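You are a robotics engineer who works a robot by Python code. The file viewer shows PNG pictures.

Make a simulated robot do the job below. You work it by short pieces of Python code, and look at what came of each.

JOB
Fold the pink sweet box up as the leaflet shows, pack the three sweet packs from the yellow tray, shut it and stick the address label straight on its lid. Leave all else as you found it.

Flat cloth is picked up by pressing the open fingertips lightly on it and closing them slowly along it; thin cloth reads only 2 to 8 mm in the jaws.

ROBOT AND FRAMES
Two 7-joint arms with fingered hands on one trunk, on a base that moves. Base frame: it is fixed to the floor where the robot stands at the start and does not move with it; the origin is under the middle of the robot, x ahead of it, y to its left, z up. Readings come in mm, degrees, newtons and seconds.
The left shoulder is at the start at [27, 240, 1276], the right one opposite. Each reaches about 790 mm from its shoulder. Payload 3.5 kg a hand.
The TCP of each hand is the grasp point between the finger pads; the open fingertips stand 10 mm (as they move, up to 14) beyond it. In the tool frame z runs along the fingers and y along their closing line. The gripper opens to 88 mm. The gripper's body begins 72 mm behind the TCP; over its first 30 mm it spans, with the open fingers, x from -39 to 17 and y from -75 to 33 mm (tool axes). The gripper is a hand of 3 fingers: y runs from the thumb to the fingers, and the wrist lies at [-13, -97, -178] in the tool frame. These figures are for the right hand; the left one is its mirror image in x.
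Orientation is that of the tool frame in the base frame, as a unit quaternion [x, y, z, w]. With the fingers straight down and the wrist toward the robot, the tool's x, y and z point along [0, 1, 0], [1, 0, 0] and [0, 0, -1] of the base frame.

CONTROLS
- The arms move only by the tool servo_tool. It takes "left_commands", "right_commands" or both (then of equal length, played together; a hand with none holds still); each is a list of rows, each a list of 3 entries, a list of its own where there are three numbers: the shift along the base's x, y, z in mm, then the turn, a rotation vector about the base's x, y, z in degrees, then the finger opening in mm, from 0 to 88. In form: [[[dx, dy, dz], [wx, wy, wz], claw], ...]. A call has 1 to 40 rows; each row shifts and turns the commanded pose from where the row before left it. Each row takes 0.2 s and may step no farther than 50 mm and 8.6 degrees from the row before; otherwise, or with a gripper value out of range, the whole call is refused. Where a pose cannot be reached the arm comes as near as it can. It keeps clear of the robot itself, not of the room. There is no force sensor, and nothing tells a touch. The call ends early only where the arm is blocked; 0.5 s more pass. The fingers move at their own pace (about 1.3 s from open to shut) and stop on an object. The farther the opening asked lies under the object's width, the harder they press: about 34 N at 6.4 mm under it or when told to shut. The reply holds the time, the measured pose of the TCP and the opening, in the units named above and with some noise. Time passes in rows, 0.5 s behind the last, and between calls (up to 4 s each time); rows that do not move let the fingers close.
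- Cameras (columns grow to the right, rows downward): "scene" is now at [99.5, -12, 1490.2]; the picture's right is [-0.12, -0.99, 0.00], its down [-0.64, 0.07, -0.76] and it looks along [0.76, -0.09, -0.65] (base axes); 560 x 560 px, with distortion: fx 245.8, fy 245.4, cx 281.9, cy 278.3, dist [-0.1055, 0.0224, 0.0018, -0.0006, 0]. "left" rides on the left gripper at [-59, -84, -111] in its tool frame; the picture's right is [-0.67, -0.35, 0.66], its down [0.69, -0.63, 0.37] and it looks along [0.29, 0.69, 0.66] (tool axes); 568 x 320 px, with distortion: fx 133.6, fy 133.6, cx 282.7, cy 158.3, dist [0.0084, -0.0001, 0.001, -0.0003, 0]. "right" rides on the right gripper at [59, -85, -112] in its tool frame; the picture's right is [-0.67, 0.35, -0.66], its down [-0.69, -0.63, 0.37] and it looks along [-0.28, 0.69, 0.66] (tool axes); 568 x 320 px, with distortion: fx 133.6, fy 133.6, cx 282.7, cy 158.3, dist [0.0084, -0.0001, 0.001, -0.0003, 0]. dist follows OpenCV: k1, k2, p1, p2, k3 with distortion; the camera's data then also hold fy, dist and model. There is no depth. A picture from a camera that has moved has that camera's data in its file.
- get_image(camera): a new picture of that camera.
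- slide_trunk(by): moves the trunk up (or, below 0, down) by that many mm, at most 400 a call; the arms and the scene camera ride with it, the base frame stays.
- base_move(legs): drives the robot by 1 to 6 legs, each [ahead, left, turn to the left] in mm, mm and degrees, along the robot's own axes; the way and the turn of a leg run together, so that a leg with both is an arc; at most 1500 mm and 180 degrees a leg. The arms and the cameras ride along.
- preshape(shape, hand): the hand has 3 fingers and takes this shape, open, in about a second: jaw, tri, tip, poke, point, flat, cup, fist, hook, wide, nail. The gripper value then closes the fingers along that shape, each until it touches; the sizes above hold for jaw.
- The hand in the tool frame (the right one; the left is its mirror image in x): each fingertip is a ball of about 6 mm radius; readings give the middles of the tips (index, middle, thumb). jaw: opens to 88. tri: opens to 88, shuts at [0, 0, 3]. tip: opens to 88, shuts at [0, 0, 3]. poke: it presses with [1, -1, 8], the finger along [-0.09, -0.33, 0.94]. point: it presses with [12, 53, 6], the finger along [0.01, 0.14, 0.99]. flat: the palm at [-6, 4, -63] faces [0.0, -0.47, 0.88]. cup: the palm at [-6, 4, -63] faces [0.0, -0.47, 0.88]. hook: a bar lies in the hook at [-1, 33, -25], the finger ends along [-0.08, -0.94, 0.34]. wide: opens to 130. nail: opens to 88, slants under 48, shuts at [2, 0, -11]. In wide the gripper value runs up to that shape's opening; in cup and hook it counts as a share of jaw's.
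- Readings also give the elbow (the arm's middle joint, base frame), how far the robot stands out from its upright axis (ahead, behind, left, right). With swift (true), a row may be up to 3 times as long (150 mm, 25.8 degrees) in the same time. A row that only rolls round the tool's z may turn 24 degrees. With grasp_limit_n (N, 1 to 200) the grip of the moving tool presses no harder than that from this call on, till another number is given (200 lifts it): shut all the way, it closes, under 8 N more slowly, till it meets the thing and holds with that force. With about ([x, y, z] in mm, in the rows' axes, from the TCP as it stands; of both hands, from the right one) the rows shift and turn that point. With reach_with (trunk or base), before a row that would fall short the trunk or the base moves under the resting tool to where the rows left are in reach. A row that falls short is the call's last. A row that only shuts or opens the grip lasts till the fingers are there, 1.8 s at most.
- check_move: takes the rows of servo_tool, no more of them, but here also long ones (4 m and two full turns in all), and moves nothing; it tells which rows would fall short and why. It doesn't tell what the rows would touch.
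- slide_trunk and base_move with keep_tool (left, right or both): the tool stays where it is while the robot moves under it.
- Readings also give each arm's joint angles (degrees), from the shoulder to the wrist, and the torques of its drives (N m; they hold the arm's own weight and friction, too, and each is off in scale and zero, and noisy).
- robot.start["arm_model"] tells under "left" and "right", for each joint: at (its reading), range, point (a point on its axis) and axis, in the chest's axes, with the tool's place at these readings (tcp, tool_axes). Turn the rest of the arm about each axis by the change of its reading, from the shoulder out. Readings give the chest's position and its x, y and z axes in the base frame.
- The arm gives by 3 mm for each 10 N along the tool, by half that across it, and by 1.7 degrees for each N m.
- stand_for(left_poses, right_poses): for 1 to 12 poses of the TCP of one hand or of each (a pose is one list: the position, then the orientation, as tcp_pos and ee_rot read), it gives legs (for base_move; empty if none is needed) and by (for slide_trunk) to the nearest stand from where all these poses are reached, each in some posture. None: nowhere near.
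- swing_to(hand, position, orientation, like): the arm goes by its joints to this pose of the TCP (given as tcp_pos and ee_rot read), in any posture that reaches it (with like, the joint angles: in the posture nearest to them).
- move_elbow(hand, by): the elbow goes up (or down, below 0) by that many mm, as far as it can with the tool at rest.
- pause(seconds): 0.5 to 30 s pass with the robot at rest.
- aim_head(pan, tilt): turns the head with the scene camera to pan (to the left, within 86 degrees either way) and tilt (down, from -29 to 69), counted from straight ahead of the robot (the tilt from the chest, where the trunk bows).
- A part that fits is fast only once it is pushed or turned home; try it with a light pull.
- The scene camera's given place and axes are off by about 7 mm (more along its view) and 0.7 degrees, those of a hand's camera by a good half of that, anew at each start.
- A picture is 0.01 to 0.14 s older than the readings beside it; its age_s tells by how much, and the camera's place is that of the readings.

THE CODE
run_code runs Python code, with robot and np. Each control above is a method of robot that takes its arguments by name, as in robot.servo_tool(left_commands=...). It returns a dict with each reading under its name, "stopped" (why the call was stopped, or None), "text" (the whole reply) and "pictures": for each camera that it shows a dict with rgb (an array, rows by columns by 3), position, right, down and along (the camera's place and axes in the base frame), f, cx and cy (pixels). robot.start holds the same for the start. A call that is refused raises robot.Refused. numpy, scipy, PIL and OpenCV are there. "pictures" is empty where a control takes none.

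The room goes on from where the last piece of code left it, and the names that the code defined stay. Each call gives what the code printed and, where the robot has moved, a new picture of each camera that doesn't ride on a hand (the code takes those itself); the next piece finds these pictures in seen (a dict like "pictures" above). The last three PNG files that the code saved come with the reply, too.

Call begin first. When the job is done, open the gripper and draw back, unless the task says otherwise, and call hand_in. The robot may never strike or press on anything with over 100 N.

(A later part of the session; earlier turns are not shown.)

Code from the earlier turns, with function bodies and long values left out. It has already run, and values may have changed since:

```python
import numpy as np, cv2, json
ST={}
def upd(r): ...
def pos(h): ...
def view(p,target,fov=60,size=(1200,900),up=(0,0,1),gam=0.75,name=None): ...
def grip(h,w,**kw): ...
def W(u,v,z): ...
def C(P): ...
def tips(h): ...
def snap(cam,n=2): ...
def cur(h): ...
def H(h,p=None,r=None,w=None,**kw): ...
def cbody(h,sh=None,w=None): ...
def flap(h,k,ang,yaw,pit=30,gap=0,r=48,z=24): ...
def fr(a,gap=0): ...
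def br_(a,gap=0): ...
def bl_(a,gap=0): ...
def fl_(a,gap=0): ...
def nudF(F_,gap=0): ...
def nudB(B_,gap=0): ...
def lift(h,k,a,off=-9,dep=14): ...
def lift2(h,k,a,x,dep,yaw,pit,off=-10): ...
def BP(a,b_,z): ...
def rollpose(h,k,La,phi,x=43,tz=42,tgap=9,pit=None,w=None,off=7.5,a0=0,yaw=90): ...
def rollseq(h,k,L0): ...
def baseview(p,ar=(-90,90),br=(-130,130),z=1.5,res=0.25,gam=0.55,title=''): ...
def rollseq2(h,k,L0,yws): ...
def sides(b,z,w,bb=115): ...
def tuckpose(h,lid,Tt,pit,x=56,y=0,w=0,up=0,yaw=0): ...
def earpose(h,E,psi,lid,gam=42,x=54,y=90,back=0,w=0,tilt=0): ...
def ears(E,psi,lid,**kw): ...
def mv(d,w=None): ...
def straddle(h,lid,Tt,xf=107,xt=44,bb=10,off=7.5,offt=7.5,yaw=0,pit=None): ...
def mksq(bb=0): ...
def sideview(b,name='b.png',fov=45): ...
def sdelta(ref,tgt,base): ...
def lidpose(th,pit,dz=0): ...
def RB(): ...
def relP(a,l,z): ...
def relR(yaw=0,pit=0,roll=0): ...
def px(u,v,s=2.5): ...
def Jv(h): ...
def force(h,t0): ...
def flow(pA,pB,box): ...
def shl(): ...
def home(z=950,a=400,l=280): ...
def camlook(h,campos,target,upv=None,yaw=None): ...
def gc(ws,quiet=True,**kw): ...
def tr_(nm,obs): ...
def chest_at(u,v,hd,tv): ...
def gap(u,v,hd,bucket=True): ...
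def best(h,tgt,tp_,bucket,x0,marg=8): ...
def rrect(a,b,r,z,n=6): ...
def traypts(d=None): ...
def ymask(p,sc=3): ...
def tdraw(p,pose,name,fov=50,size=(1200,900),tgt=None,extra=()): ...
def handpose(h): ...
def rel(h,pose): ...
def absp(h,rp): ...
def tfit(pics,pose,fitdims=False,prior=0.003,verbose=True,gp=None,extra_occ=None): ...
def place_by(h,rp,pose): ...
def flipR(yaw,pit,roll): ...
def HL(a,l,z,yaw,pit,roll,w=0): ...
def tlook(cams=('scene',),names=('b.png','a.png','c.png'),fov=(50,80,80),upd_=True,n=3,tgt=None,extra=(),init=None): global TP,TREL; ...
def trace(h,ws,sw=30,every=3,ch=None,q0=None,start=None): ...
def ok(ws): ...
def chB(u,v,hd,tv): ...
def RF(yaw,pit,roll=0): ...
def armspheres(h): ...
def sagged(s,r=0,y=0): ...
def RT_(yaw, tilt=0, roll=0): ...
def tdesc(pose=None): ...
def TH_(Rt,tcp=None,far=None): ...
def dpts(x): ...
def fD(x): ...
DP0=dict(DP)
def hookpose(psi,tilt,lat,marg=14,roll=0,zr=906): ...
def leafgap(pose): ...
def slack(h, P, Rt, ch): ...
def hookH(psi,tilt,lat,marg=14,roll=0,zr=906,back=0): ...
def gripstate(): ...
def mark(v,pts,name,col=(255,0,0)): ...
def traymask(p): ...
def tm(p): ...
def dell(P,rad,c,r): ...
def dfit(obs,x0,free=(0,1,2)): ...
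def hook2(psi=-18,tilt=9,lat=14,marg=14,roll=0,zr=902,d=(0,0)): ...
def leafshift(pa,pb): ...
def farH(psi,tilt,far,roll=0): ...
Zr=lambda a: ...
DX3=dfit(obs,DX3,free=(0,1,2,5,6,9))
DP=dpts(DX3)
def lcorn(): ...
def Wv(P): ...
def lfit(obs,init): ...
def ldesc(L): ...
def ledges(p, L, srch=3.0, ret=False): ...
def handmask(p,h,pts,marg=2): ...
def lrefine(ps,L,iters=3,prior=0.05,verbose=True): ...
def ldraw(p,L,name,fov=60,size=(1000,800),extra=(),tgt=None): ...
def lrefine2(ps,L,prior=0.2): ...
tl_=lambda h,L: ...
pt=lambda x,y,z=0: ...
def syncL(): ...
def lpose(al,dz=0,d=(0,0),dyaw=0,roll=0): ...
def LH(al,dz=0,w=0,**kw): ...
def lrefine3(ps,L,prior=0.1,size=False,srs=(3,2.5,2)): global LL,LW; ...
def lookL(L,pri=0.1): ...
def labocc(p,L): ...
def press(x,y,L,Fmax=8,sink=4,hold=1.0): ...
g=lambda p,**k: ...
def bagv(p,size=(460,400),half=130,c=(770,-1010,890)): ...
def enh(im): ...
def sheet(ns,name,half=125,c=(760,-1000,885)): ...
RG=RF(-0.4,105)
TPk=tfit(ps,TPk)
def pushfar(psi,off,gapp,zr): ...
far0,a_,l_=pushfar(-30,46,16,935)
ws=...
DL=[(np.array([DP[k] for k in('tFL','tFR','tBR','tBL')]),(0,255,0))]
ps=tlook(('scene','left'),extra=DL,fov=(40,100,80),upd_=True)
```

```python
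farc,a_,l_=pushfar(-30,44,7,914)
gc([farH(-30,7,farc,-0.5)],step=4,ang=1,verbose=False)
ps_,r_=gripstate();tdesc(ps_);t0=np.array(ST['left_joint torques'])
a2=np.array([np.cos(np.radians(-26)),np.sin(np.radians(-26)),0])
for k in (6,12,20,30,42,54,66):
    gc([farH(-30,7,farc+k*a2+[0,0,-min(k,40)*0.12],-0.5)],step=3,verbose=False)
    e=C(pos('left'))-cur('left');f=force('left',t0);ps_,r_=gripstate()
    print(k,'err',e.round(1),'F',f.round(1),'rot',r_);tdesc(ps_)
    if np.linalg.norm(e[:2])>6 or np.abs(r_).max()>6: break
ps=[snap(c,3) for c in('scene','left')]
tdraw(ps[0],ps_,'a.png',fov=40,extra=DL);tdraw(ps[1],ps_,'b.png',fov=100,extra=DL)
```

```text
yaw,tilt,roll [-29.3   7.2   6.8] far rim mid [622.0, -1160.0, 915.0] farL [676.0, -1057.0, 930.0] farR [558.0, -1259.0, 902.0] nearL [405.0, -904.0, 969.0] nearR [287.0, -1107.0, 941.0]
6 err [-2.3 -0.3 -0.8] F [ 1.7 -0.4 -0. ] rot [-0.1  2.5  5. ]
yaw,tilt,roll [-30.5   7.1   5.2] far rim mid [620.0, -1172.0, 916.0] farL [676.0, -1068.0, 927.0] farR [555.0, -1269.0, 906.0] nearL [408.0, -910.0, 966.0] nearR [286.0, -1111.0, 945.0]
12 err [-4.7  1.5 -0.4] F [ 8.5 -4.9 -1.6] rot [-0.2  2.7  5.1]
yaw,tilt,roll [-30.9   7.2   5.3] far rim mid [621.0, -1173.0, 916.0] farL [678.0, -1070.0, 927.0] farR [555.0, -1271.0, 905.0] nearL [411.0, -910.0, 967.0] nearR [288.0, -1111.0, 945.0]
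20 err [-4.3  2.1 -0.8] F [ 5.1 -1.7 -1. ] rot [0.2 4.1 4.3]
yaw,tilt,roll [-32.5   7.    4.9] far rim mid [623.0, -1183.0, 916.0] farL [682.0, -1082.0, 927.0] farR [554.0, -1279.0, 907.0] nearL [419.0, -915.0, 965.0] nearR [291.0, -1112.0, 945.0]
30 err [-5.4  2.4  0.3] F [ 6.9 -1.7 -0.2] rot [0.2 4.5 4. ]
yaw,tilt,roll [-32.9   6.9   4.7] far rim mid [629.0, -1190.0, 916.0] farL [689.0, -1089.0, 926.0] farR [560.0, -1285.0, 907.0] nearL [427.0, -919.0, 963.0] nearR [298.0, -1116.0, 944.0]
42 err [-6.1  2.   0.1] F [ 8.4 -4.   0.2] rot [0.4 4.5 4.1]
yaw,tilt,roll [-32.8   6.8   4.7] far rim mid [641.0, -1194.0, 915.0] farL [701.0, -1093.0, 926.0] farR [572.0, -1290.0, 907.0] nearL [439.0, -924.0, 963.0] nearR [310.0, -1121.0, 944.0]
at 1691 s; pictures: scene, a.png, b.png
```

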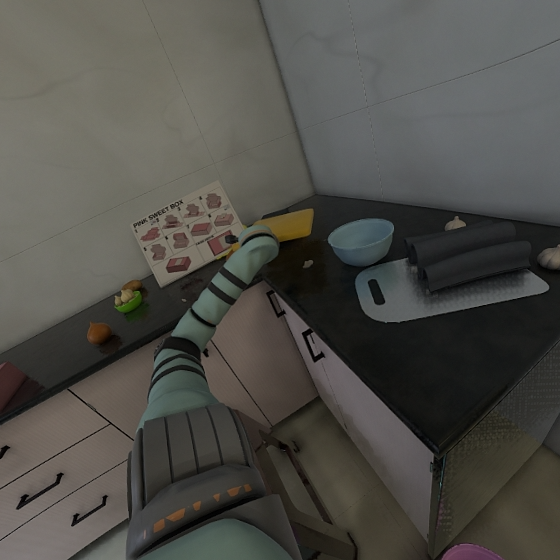

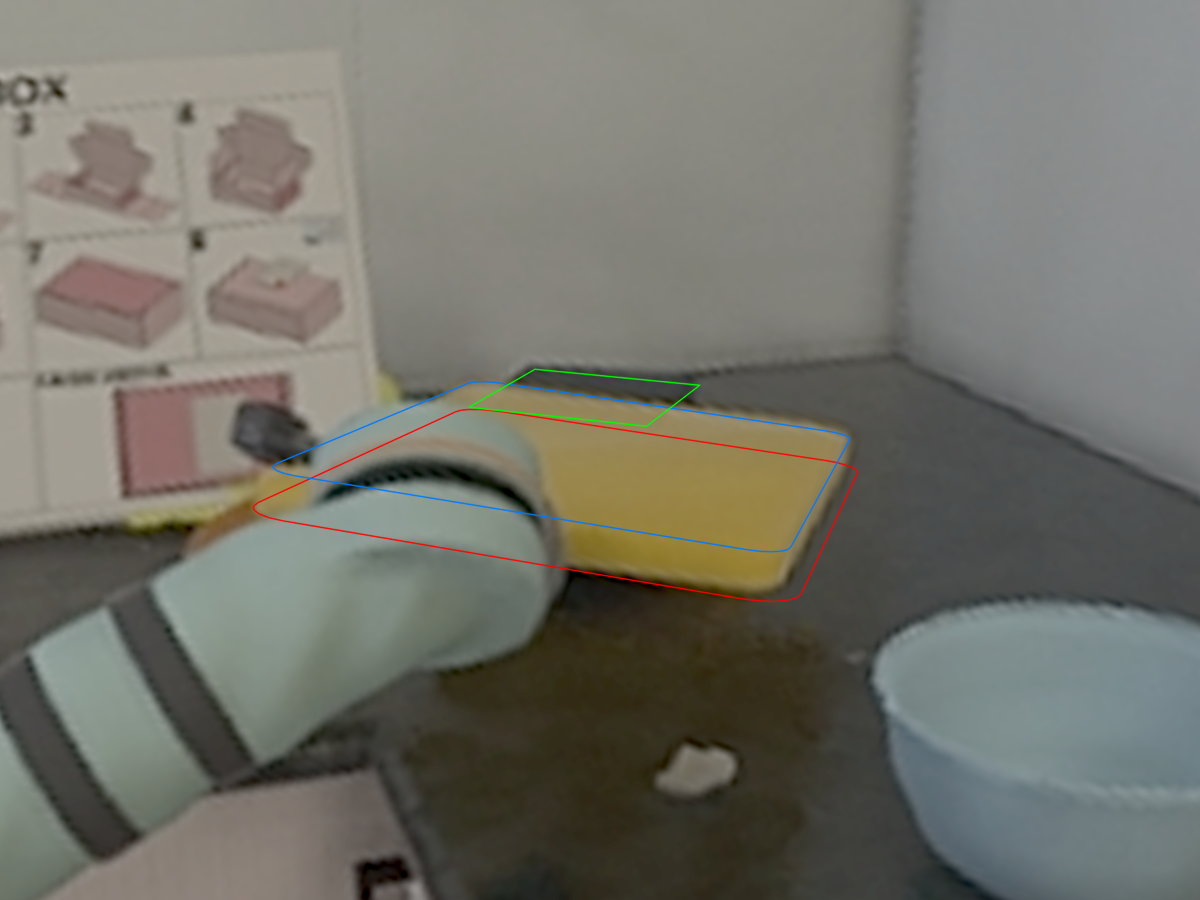

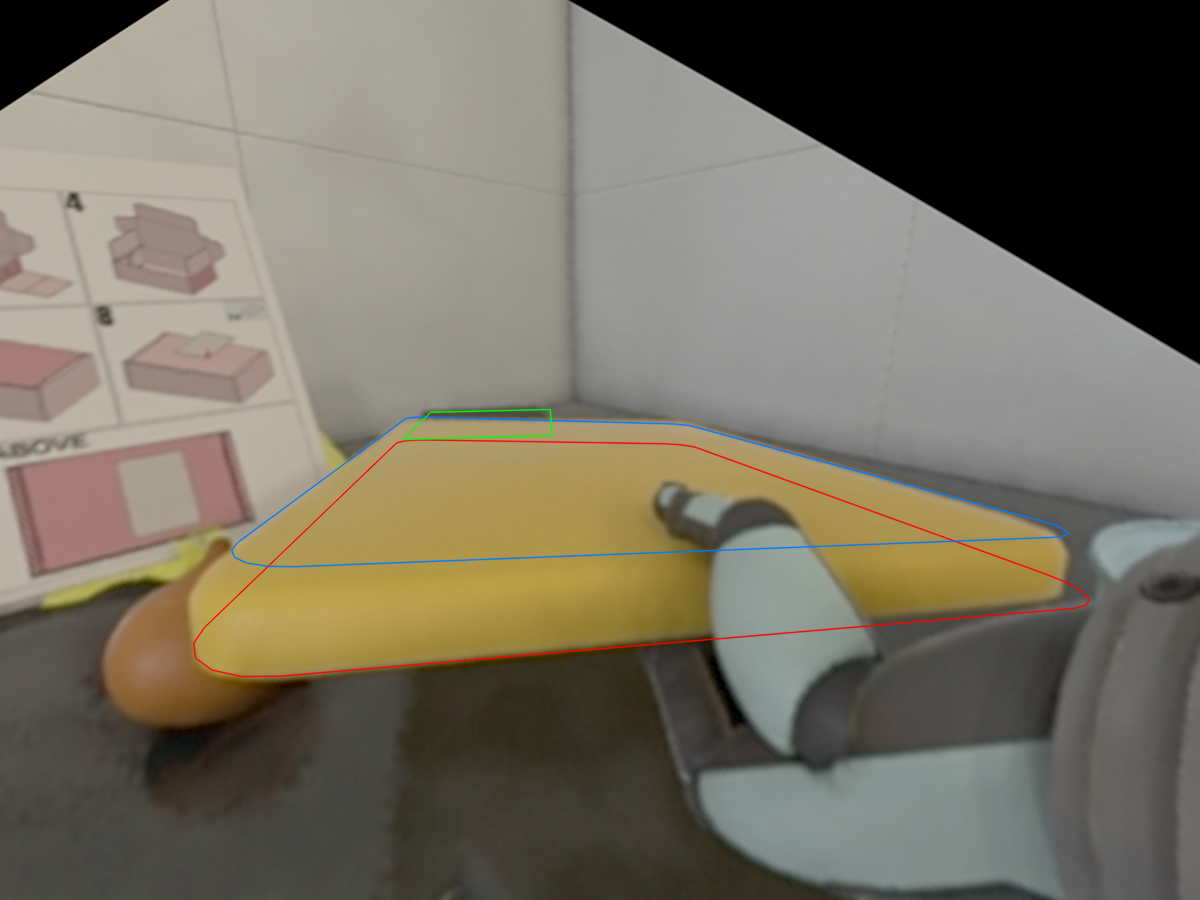

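```python
p=cur('left')
gc([H('left',p-9*a2),H('left',p-14*a2+[0,0,25]),H('left',p-14*a2+[0,0,60])],step=4,verbose=False)
ps=tlook(('scene','left'),names=(None,None),upd_=True);tdesc()
gc([TH_(RT_(-42,-4,0),tcp=(420,-1090,1160))],step=15,ang=3)
sc13=snap('scene',4);pl13=snap('left',4)
V1=view(sc13,W(700,-1160,890),fov=16,size=(1000,800),name='a.png',gam=0.5)
V2=view(pl13,W(680,-1160,890),fov=45,size=(1000,800),name='b.png',gam=0.5)
```

```text
tray t [  512.5 -1102.4  1007.2] euler ZYX [-123.8    7.9  172.7] res 0.24 n [57, 91] 
Traceback (most recent call last):
  File "code319", line 3, in <module>
    ps=tlook(('scene','left'),names=(None,None),upd_=True);tdesc()
  File "code223", line 4, in tlook
    for p_,nm,fv in zip(ps,names,fov): tdraw(p_,TP,nm,fov=fv,tgt=tgt,extra=extra)
                                       ~~~~~^^^^^^^^^^^^^^^^^^^^^^^^^^^^^^^^^^^^^
  File "code215", line 51, in tdraw
    Image.fromarray(im).save(name);return v
    ~~~~~~~~~~~~~~~~~~~~~~~~^^^^^^
ValueError: unknown file extension:
at 1695 s; pictures: scene
```

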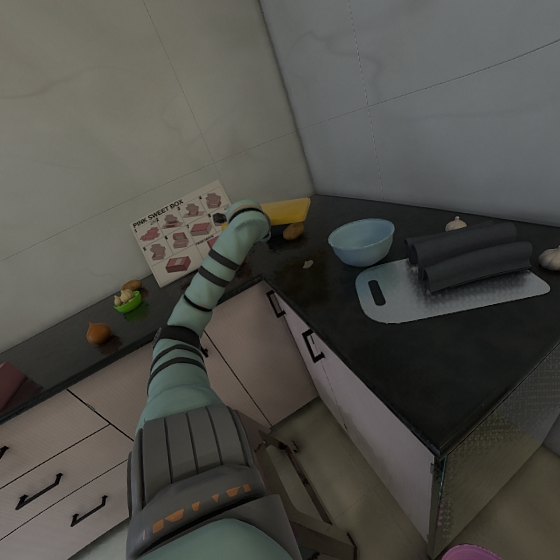

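```python
tdesc();print(ST['left_width'],TP[0].inv().apply(tips('left')-TP[1]).round(1).tolist())
TREL=rel('left',TP)
gc([TH_(RT_(-42,-4,1),tcp=(420,-1090,1160))],step=15,ang=2)
sc13=snap('scene',4);pl13=snap('left',4)
ps=tlook(('scene','left'),names=('c.png','c.png'),fov=(45,110),upd_=False);tdesc()
V1=view(sc13,W(700,-1160,890),fov=16,size=(1000,800),name='a.png',gam=0.5)
V2=view(pl13,W(680,-1160,890),fov=45,size=(1000,800),name='b.png',gam=0.5)
```

```text
yaw,tilt,roll [-32.8   7.2   8. ] far rim mid [647.0, -1186.0, 968.0] farL [708.0, -1086.0, 985.0] farR [578.0, -1280.0, 953.0] nearL [446.0, -917.0, 1025.0] nearR [316.0, -1112.0, 992.0]
6.5 [[-1.8, 124.3, 6.7], [9.9, 121.6, 8.4], [2.3, 125.6, -2.1]]
left at [  419.5 -1089.8  1158.9] err [-0.5  0.2 -1.1] rot err 0.4 w 6.5 sw 56 q [1, 90, 61, 85, 62, -80, -120]
tray t [  523.4 -1175.5  1166.7] euler ZYX [-132.8   -0.5 -176.7] res 0.45 n [66, 92] 
sag [-20.4   4.3   1.5] tips in tray [[2.9, 133.5, 4.2], [14.6, 130.6, 6.2], [6.0, 135.8, -5.4]] zmin 1138
yaw,tilt,roll [-42.8  -3.3  -0.5] far rim mid [643.0, -1287.0, 1157.0] farL [719.0, -1196.0, 1156.0] farR [559.0, -1369.0, 1158.0] nearL [489.0, -983.0, 1138.0] nearR [329.0, -1156.0, 1140.0]
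at 1698 s; pictures: scene, c.png, a.png, b.png
```

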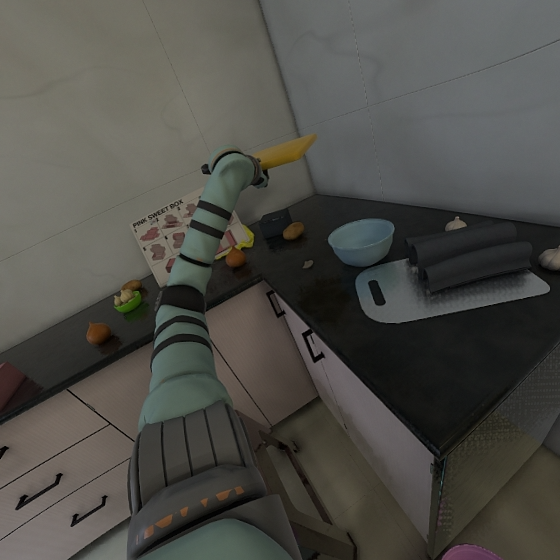

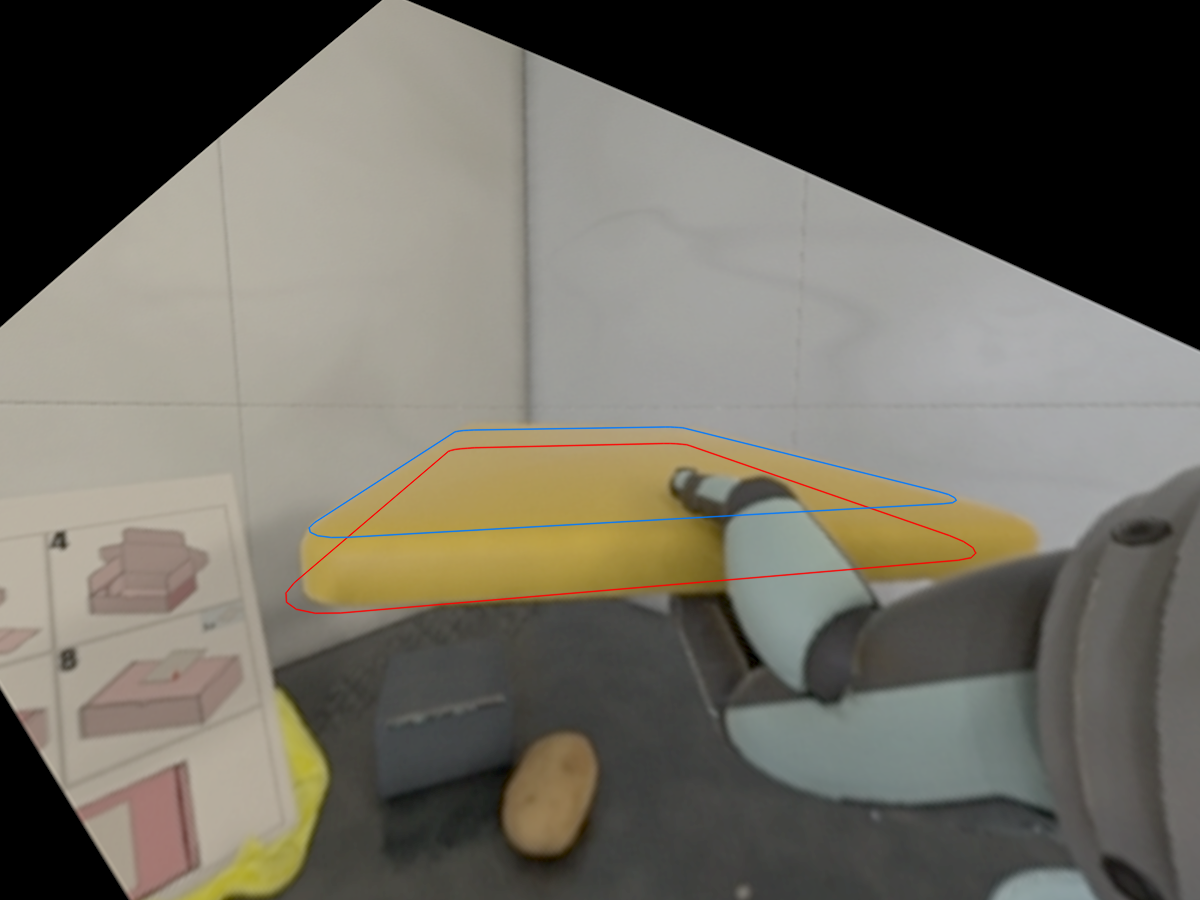

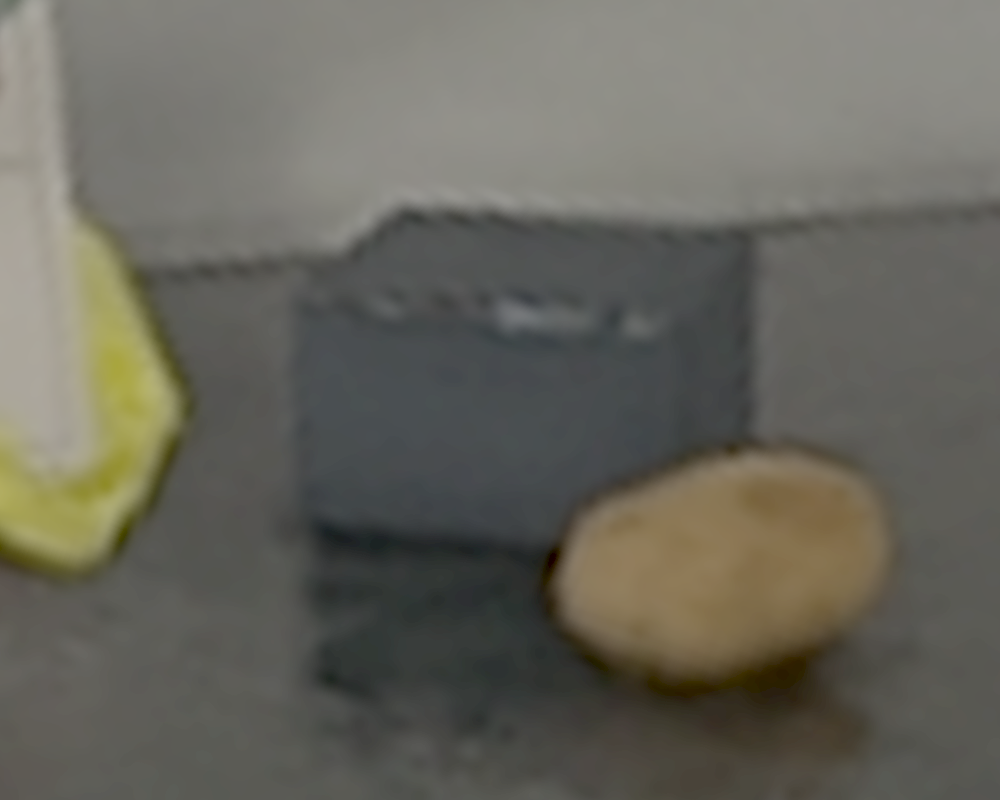

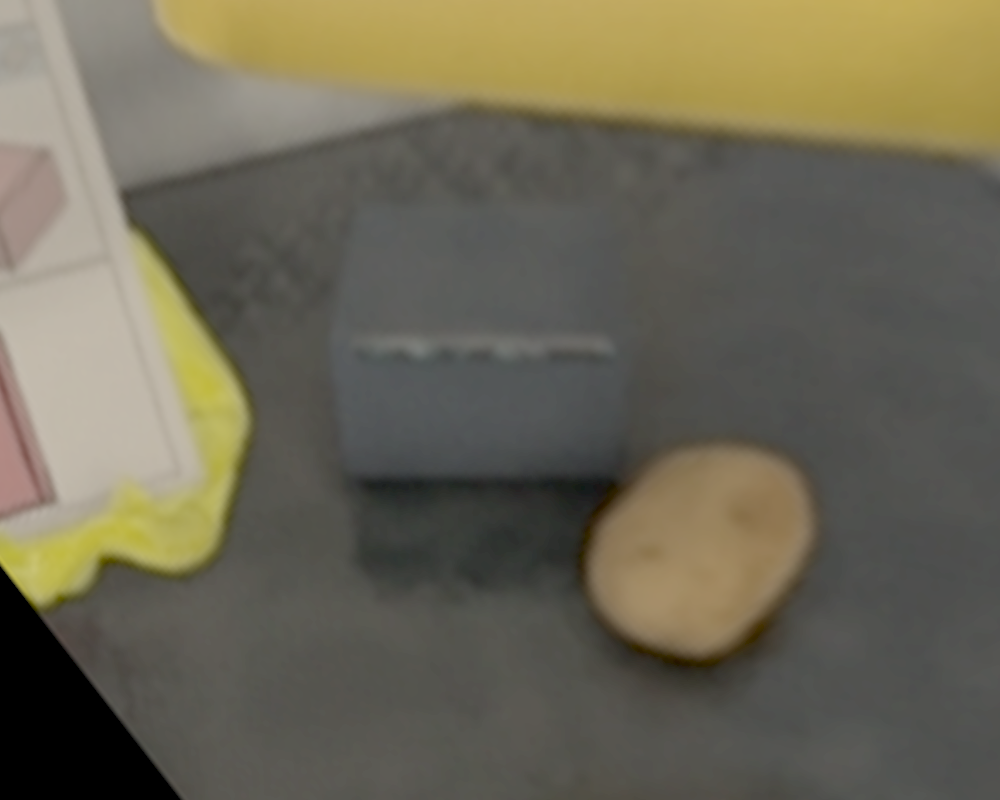

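```python
DX3[5]=924.5
DX4=dfit([(V1,dict(tBL=(398,212),tBR=(753,235),tFL=(293,285),bFL=(310,527))),(V2,dict(tBL=(357,208),bFL=(347,476),bFR=(617,479),tFL=(334,332)))],DX3)
DP=dpts(DX4);cen=lambda D:((D['tFL']+D['tBR'])/2)[:2];print({k:v.round() for k,v in DP.items() if k[0]=='t'},cen(DP),'orig',cen(DP0))
```

```text
[  681.9 -1152.2   -32.9   103.7   117.5   924.5   -33.4   112.4    78.4     4. ] res mm [0.2, -1.4, 2.5, -1.2, 1.9, 1.9, -1.9, 1.5, -1.0, -1.0, -0.9, 0.5, 0.8, -0.9, -1.5, 0.7]
{'tBL': array([  801., -1159.,   924.]), 'tBR': array([  737., -1258.,   924.]), 'tFL': array([  714., -1103.,   924.]), 'tFR': array([  650., -1202.,   924.])} [  725.4 -1180.4] orig [  813.6 -1205.7]
at 1698 s; pictures: none, as the robot has not moved
```

```python
TREL=rel('left',TP)
ps_,r_=gripstate();print(r_);TREL=rel('left',ps_)
psi=-13;a_=np.array([np.cos(np.radians(psi)),np.sin(np.radians(psi)),0]);l_=np.array([-a_[1],a_[0],0])
fA=DP['tFR']+14*l_;fA[2]=912
ws=[farH(-20,2,fA-30*a_+[0,0,70]),farH(psi,6,fA-16*a_+[0,0,22])]
print(ok(ws+[farH(psi,7,fA),farH(-8,7,fA+[112,-50,-5])]))
gc(ws,step=15,ang=2);print(C(ST['left_elbow']))
DL=[(np.array([DP[k] for k in('tFL','tFR','tBR','tBL')]),(0,255,0))]
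ps=tlook(('scene','left'),extra=DL,fov=(40,100,80),upd_=False);tdesc()
ps_,r_=gripstate();print(r_);tdesc(ps_)
```

```text
[-0.1  1.2  2.4]
OK
left at [  365.  -1116.3   977.5] err [-1.2  0.5 -1.7] rot err 0.2 w 6.1 sw 99 q [28, 103, -8, 94, 68, -107, -49]
[ 187.4 -805.2 1038.5]
tray t [  486.3 -1136.    968.2] euler ZYX [-99.2  -4.3 174.3] res 0.21 n [0, 93] 
sag [-20.    0.8  -0. ] tips in tray [[-4.0, 121.7, 6.8], [9.1, 120.2, 8.3], [-0.8, 124.2, -2.7]] zmin 925
yaw,tilt,roll [-9.7  5.7 -4.3] far rim mid [644.0, -1164.0, 933.0] farL [657.0, -1047.0, 925.0] farR [619.0, -1279.0, 943.0] nearL [349.0, -995.0, 956.0] nearR [311.0, -1227.0, 974.0]
[ 0.5 -5.  -3.1]
yaw,tilt,roll [-9.5  5.7 -4.1] far rim mid [643.0, -1164.0, 933.0] farL [656.0, -1047.0, 926.0] farR [619.0, -1279.0, 942.0] nearL [348.0, -995.0, 957.0] nearR [311.0, -1228.0, 974.0]
at 1702 s; pictures: scene, b.png, a.png
```

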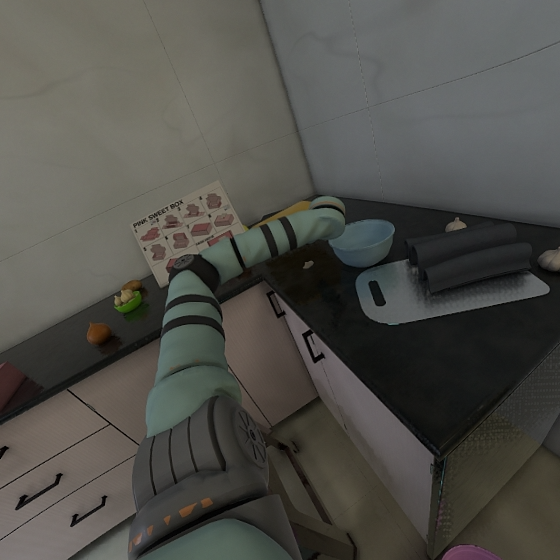

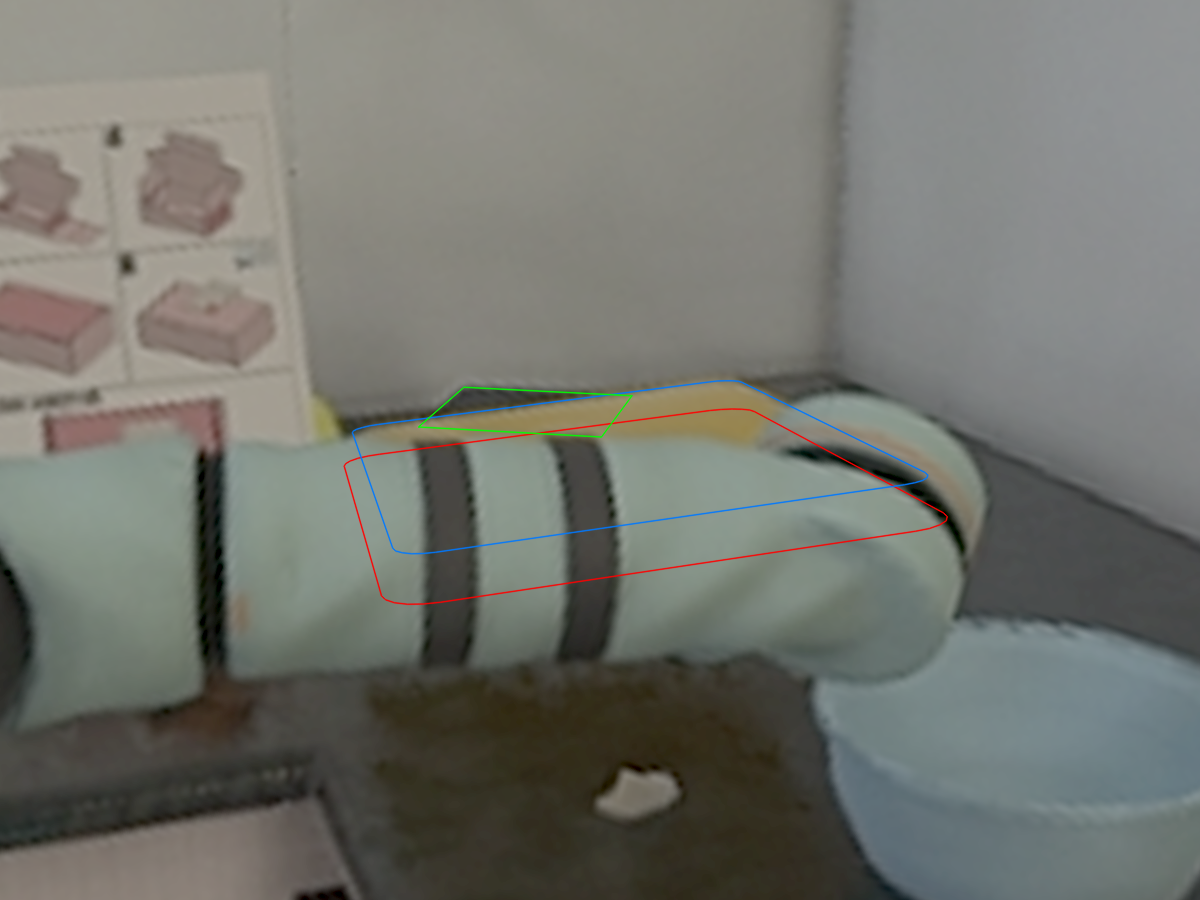

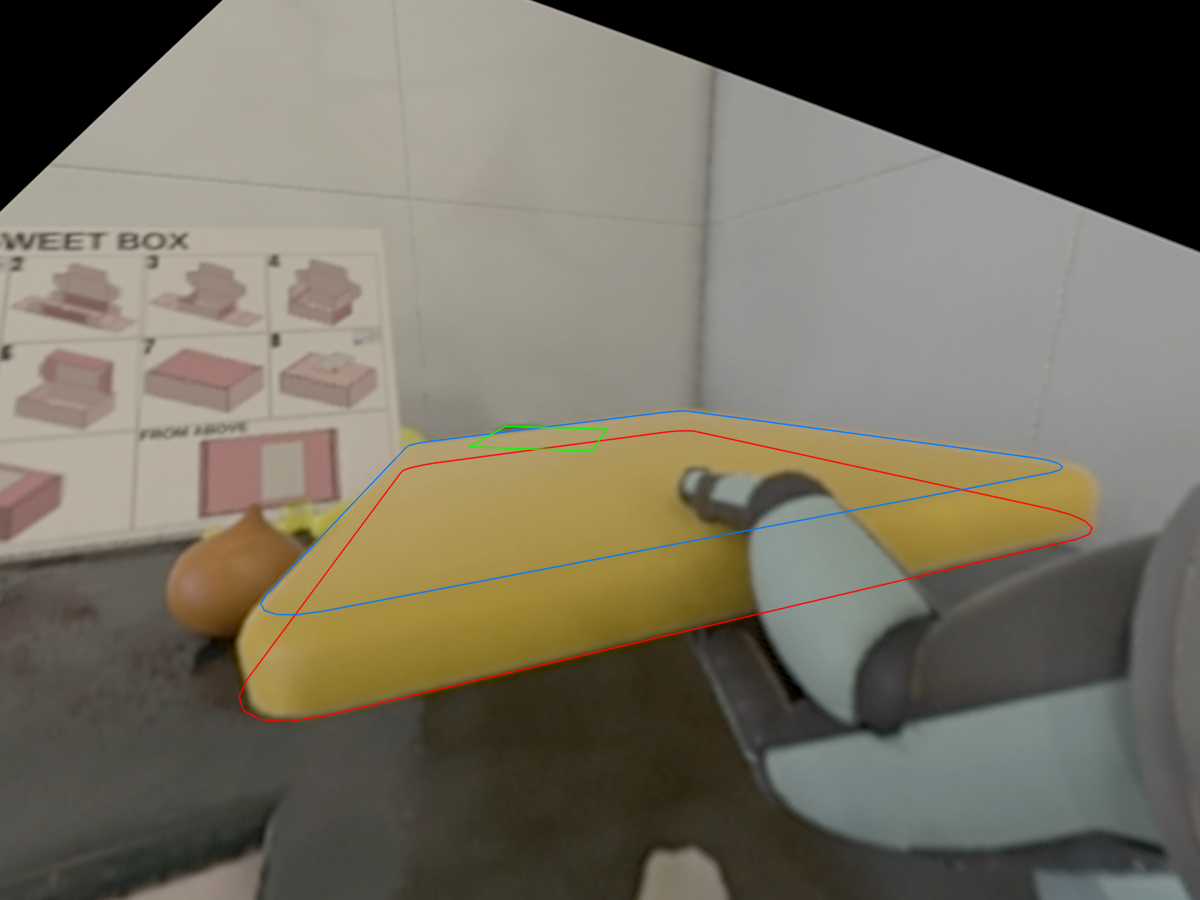

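```python
grip('left',0,grasp_limit_n=200);print(ST['left_width'])
upd(robot.pause(seconds=1));print(ST['left_width'])
ps_,r_=gripstate();print(r_);tdesc(ps_);TREL=rel('left',ps_)
print(ps_[0].inv().apply(tips('left')-ps_[1]).round(1).tolist())
def bowlgap(P,rad):
    r=np.hypot(P[:,0]-226,P[:,1]+1215);return (np.hypot(np.maximum(r-97,0),np.maximum(P[:,2]-925,0))-rad).min()
P,rad,nm=cbody('left',w=6);print('bowl',bowlgap(P,rad),bowlgap(P+[0,-12,-22],rad),bowlgap(P+[30,-40,-25],rad),bowlgap(P+[110,-60,-25],rad))
```

```text
6.1
6.1
[ 0.5 -5.  -3.4]
yaw,tilt,roll [-9.7  5.8 -4.4] far rim mid [644.0, -1165.0, 932.0] farL [658.0, -1048.0, 924.0] farR [620.0, -1280.0, 942.0] nearL [350.0, -995.0, 956.0] nearR [312.0, -1228.0, 974.0]
[[-5.1, 122.2, 6.7], [8.0, 120.6, 8.2], [-1.8, 124.6, -2.8]]
bowl 17.611259742355333 1.1889764103910156 4.471545814444642 26.25998180968766
at 1704 s; pictures: scene
```

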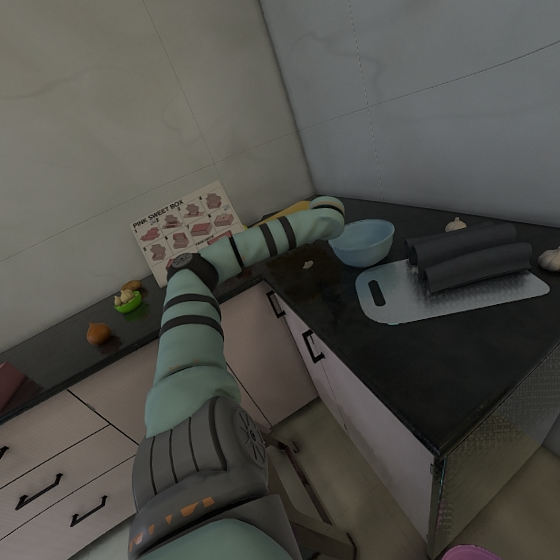

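```python
gc([farH(psi,12,fA-12*a_+[0,0,18],0.5),farH(psi,12,fA-8*a_+[0,0,0],0.5)],step=4,ang=1.5,verbose=False)
ps_,r_=gripstate();print(r_);tdesc(ps_);t0=np.array(ST['left_joint torques'])
P,rad,nm=cbody('left',w=6);print('bowl',bowlgap(P,rad))
way=[(2,-1),(10,-8),(19,-17),(29,-26),(38,-31),(50,-35)]
for d in way:
    gc([farH(psi,12,fA+np.r_[d,-2],0.5)],step=3,verbose=False)
    e=C(pos('left'))-cur('left');f=force('left',t0);ps_,r_=gripstate();P,rad,nm=cbody('left',w=6)
    print(d,'err',e.round(1),'F',f.round(1),'rot',r_,'bowl %.0f'%bowlgap(P,rad));tdesc(ps_)
    if np.linalg.norm(e[:2])>8 or np.abs(r_).max()>7: break
ps=[snap(c,3) for c in('scene','left')]
tdraw(ps[0],ps_,'a.png',fov=40,extra=DL);tdraw(ps[1],ps_,'b.png',fov=100,extra=DL)
```

```text
[0.3 1.8 6. ]
yaw,tilt,roll [-13.   11.8   6.8] far rim mid [642.0, -1186.0, 913.0] farL [666.0, -1071.0, 928.0] farR [608.0, -1298.0, 901.0] nearL [366.0, -1002.0, 993.0] nearR [308.0, -1229.0, 965.0]
bowl 30.926666924343223
(2, -1) err [-5.9  0.6  0.9] F [ 6.6  0.1 -1.8] rot [ 0.2  4.9 -0.8] bowl 32
yaw,tilt,roll [-18.4  11.7   0.4] far rim mid [639.0, -1214.0, 914.0] farL [672.0, -1101.0, 916.0] farR [597.0, -1325.0, 914.0] nearL [380.0, -1004.0, 979.0] nearR [305.0, -1228.0, 978.0]
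(10, -8) err [-7.5  0.6  1.7] F [ 7.1 -0.5 -1.3] rot [ 0.1  5.1 -1. ] bowl 32
yaw,tilt,roll [-18.7  12.    0.2] far rim mid [645.0, -1221.0, 913.0] farL [678.0, -1108.0, 915.0] farR [603.0, -1331.0, 914.0] nearL [387.0, -1009.0, 980.0] nearR [312.0, -1233.0, 979.0]
(19, -17) err [-6.5 -0.1  1.2] F [ 5.  -0.5 -0.7] rot [ 0.1  4.6 -0.8] bowl 33
yaw,tilt,roll [-18.3  12.    0.3] far rim mid [654.0, -1228.0, 913.0] farL [686.0, -1114.0, 915.0] farR [612.0, -1338.0, 914.0] nearL [395.0, -1018.0, 980.0] nearR [320.0, -1242.0, 979.0]
(29, -26) err [-5.8  1.3  1.5] F [ 5.2 -3.   0. ] rot [ 0.   5.4 -0.7] bowl 37
yaw,tilt,roll [-18.9  12.    0.6] far rim mid [662.0, -1239.0, 913.0] farL [696.0, -1126.0, 915.0] farR [619.0, -1349.0, 913.0] nearL [405.0, -1027.0, 981.0] nearR [328.0, -1250.0, 978.0]
(38, -31) err [-6.3  0.1  2.1] F [ 4.5 -0.3 -0.3] rot [ 0.   4.8 -0.7] bowl 41
yaw,tilt,roll [-18.2  12.1   0.5] far rim mid [673.0, -1241.0, 914.0] farL [705.0, -1127.0, 916.0] farR [631.0, -1351.0, 914.0] nearL [413.0, -1031.0, 982.0] nearR [339.0, -1255.0, 979.0]
(50, -35) err [-5.6  0.1  1.9] F [ 6.4 -2.4  0.2] rot [ 0.   3.7 -0.1] bowl 49
yaw,tilt,roll [-16.9  12.1   0.8] far rim mid [686.0, -1240.0, 913.0] farL [716.0, -1126.0, 916.0] farR [647.0, -1352.0, 913.0] nearL [422.0, -1037.0, 982.0] nearR [353.0, -1262.0, 979.0]
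at 1714 s; pictures: scene, a.png, b.png
```

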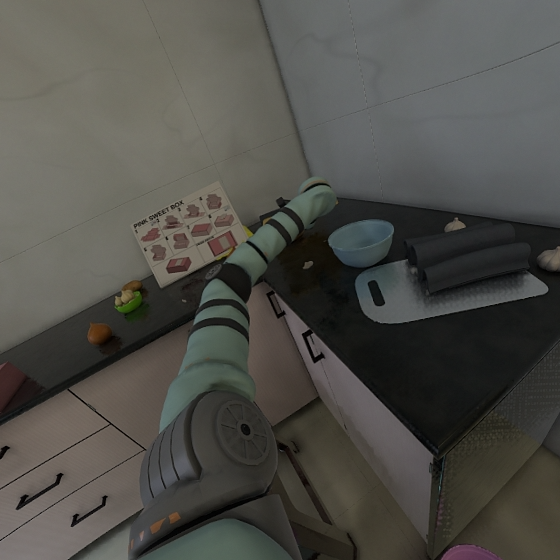

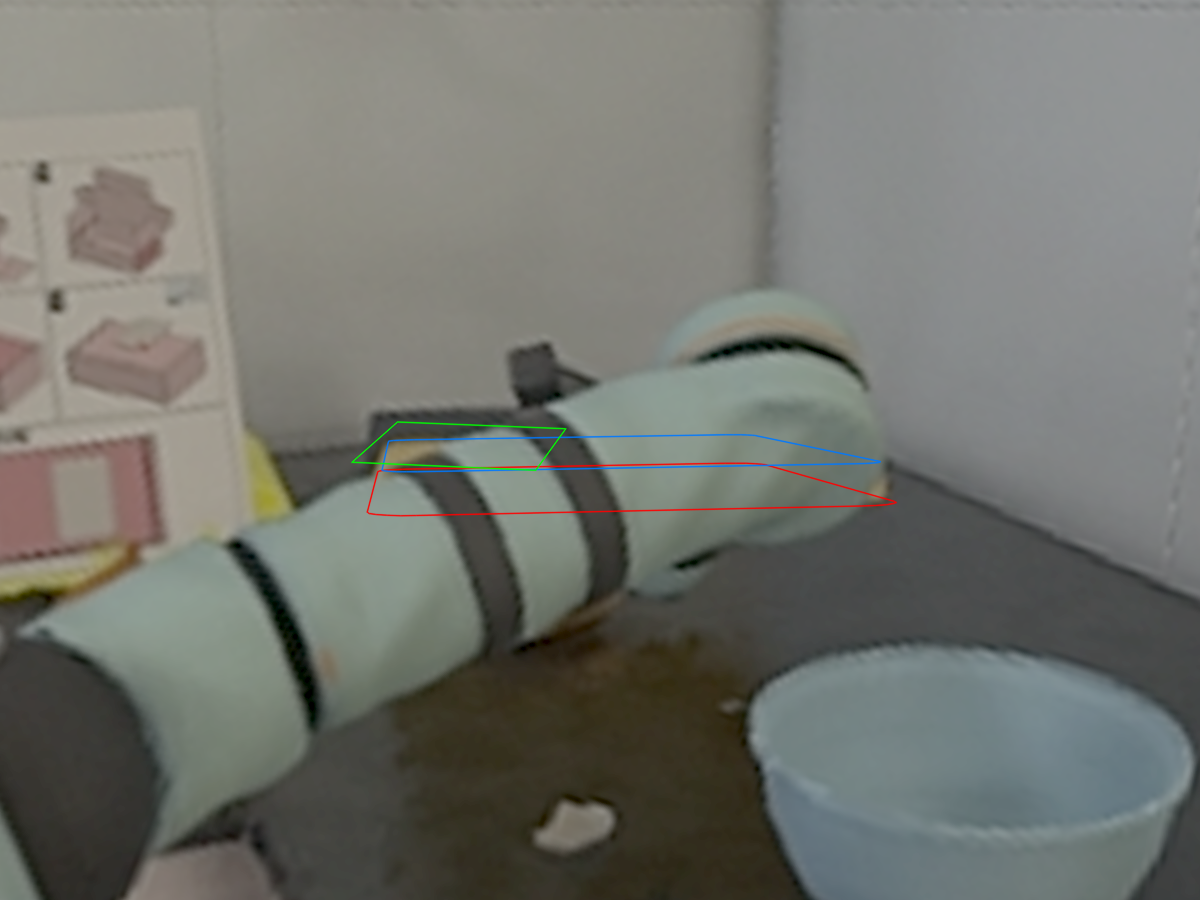

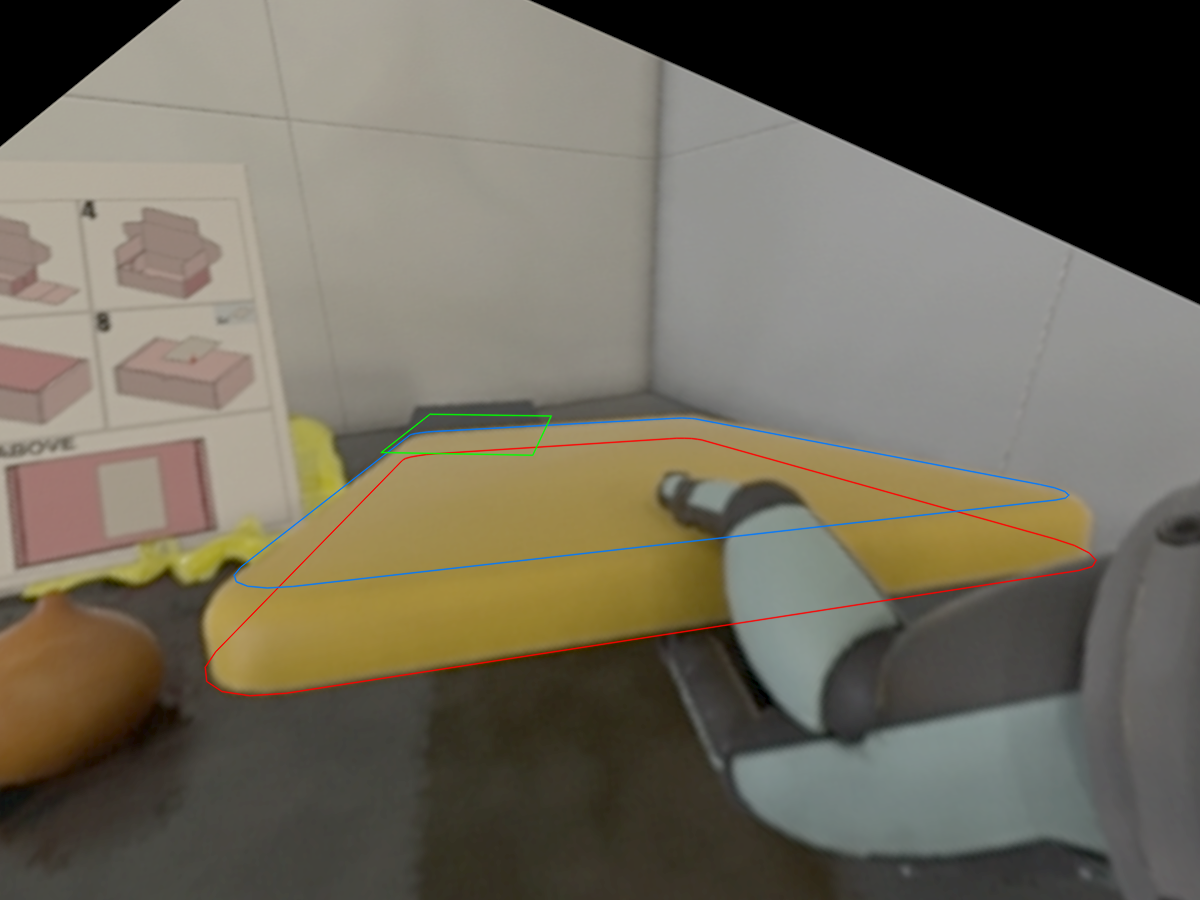

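```python
print(ST['left_joint angles'])
for d,ps_i in [((62,-39),-13),((74,-42),-12),((86,-44),-11),((97,-45),-10)]:
    gc([farH(ps_i,12,fA+np.r_[d,-5],0.5)],step=3,verbose=False)
    e=C(pos('left'))-cur('left');f=force('left',t0);ps_,r_=gripstate()
    print(d,'err',e.round(1),'F',f.round(1),'rot',r_,'q4',ST['left_joint angles'][3]);tdesc(ps_)
    if np.linalg.norm(e[:2])>9 or np.abs(r_).max()>8: break
p=cur('left')
gc([H('left',p-10*a_),H('left',p-16*a_+[0,0,25]),H('left',p-30*a_+[0,10,50])],step=4,verbose=False)
ps_,r_=gripstate();print(r_);tdesc(ps_);TREL=rel('left',ps_)
gc([TH_(RT_(-25,2,0),tcp=(420,-1130,1090)),TH_(RT_(-42,-4,0),tcp=(420,-1090,1160))],step=15,ang=2)
sc14=snap('scene',4);pl14=snap('left',4)
V1=view(sc14,W(760,-1180,890),fov=16,size=(1000,800),name='a.png',gam=0.5)
V2=view(pl14,W(740,-1180,890),fov=45,size=(1000,800),name='b.png',gam=0.5)
```

```text
[51.3, 90.2, -14.2, 69.9, 58.9, -96.7, -82.7]
(62, -39) err [-4.6  1.5  0.9] F [ 4.1 -1.6  0.3] rot [0.7 3.7 0.6] q4 65.9
yaw,tilt,roll [-16.8  11.4   1.6] far rim mid [701.0, -1242.0, 913.0] farL [730.0, -1128.0, 917.0] farR [661.0, -1353.0, 910.0] nearL [436.0, -1039.0, 979.0] nearR [366.0, -1264.0, 973.0]
(74, -42) err [-5.8  1.7  1.8] F [ 3.9 -2.9  0.2] rot [0.5 3.5 0.7] q4 59.6
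yaw,tilt,roll [-15.4  11.6   2.1] far rim mid [714.0, -1244.0, 911.0] farL [741.0, -1129.0, 916.0] farR [677.0, -1356.0, 908.0] nearL [444.0, -1047.0, 980.0] nearR [380.0, -1274.0, 971.0]
(86, -44) err [-7.1  2.   1.7] F [ 3.3 -3.5  0.7] rot [0.4 2.8 1.3] q4 53.0
yaw,tilt,roll [-13.7  11.7   2.2] far rim mid [729.0, -1243.0, 911.0] farL [753.0, -1127.0, 916.0] farR [695.0, -1356.0, 907.0] nearL [454.0, -1054.0, 980.0] nearR [396.0, -1283.0, 971.0]
(97, -45) err [-6.5 -0.2  2. ] F [ 3.  -4.4  1.2] rot [0.5 2.8 1.4] q4 44.7
yaw,tilt,roll [-12.3  11.6   2.6] far rim mid [738.0, -1244.0, 910.0] farL [759.0, -1128.0, 917.0] farR [707.0, -1358.0, 906.0] nearL [459.0, -1062.0, 980.0] nearR [406.0, -1292.0, 969.0]
[-0.4  4.4 -0. ]
yaw,tilt,roll [-14.4  12.4   1.4] far rim mid [712.0, -1236.0, 955.0] farL [737.0, -1120.0, 959.0] farR [677.0, -1349.0, 953.0] nearL [440.0, -1044.0, 1026.0] nearR [380.0, -1272.0, 1020.0]
left at [  419.9 -1089.9  1157.6] err [-0.1  0.1 -2.4] rot err 0.3 w 5.9 sw 123 q [56, 139, -51, 89, 69, -36, -93]
at 1727 s; pictures: scene, a.png, b.png
```

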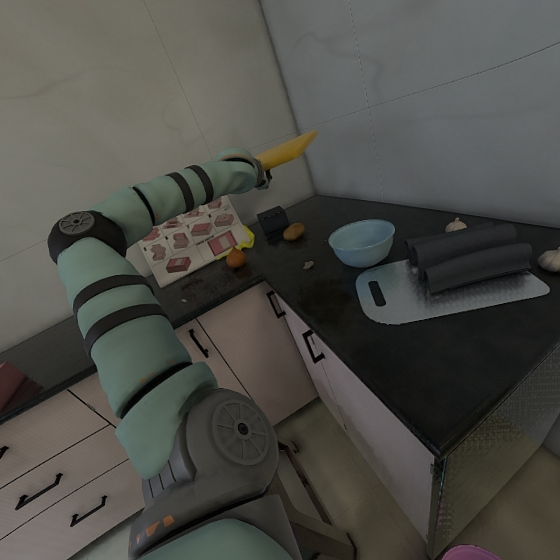

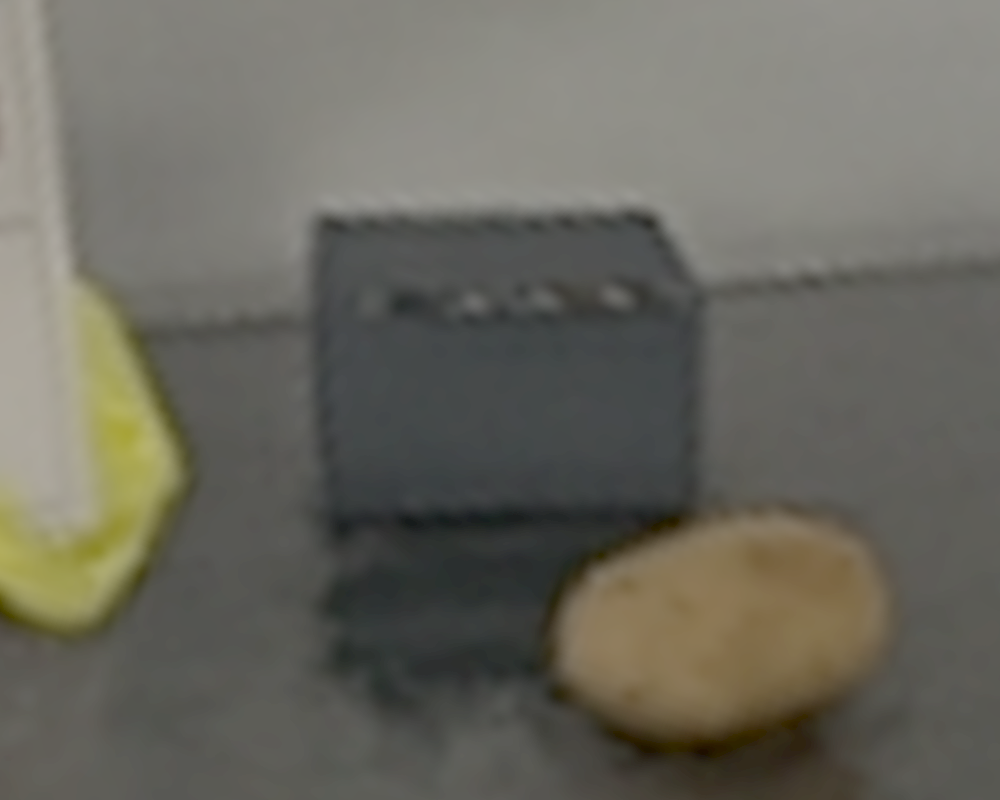

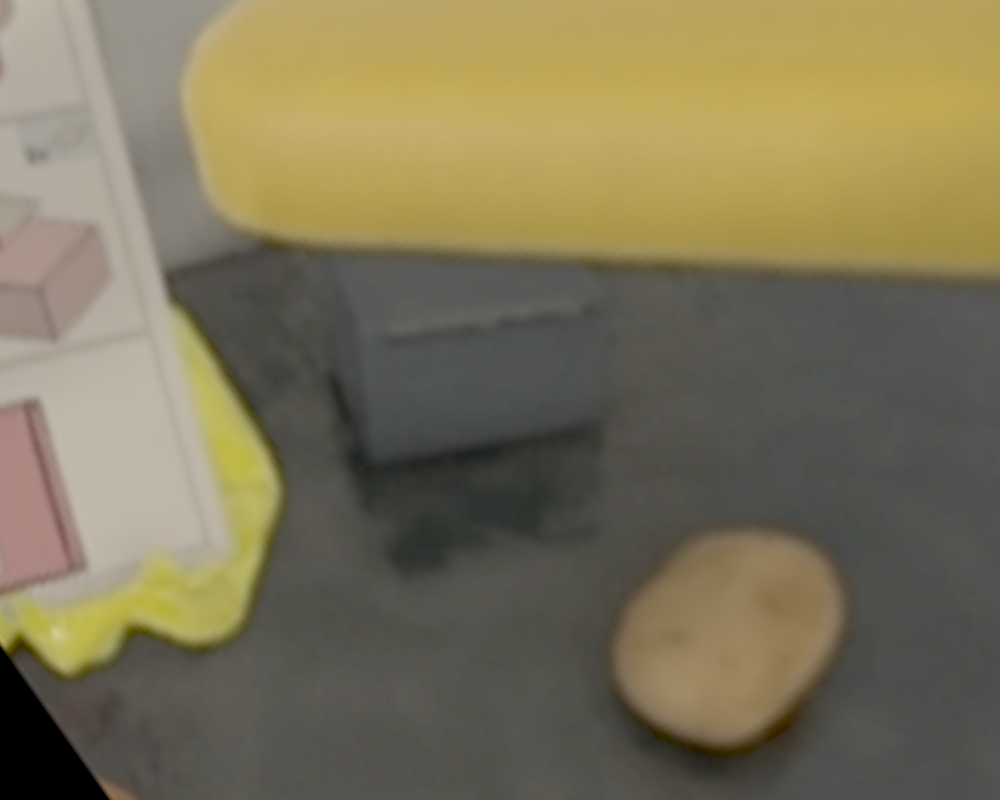

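```python
DX5=dfit([(V1,dict(tBL=(315,216),tBR=(652,212),tFR=(703,297),bFL=(335,521),bFR=(693,512))),(V2,dict(bFL=(372,463),bFR=(597,425),tFL=(357,328)))],DX4)
DP=dpts(DX5);print({k:v.round() for k,v in DP.items() if k[0]=='t'},cen(DP),'orig',cen(DP0),cen(DP0)-cen(DP))
print(C(ST['left_elbow']))
```

```text
[  761.8 -1185.6   -13.1   103.7   117.5   924.5   -33.4   112.4    78.4     4. ] res mm [-0.7, 0.5, 1.7, -0.6, -0.5, -3.5, -1.6, 0.5, 1.5, -0.0, -1.7, 1.1, 0.9, -1.0, 0.6, 0.6]
{'tBL': array([  876., -1152.,   924.]), 'tBR': array([  850., -1266.,   924.]), 'tFL': array([  775., -1128.,   924.]), 'tFR': array([  749., -1243.,   924.])} [  812.3 -1197.4] orig [  813.6 -1205.7] [ 1.3 -8.3]
[ 125.2 -710.7 1176.6]
at 1727 s; pictures: none, as the robot has not moved
```

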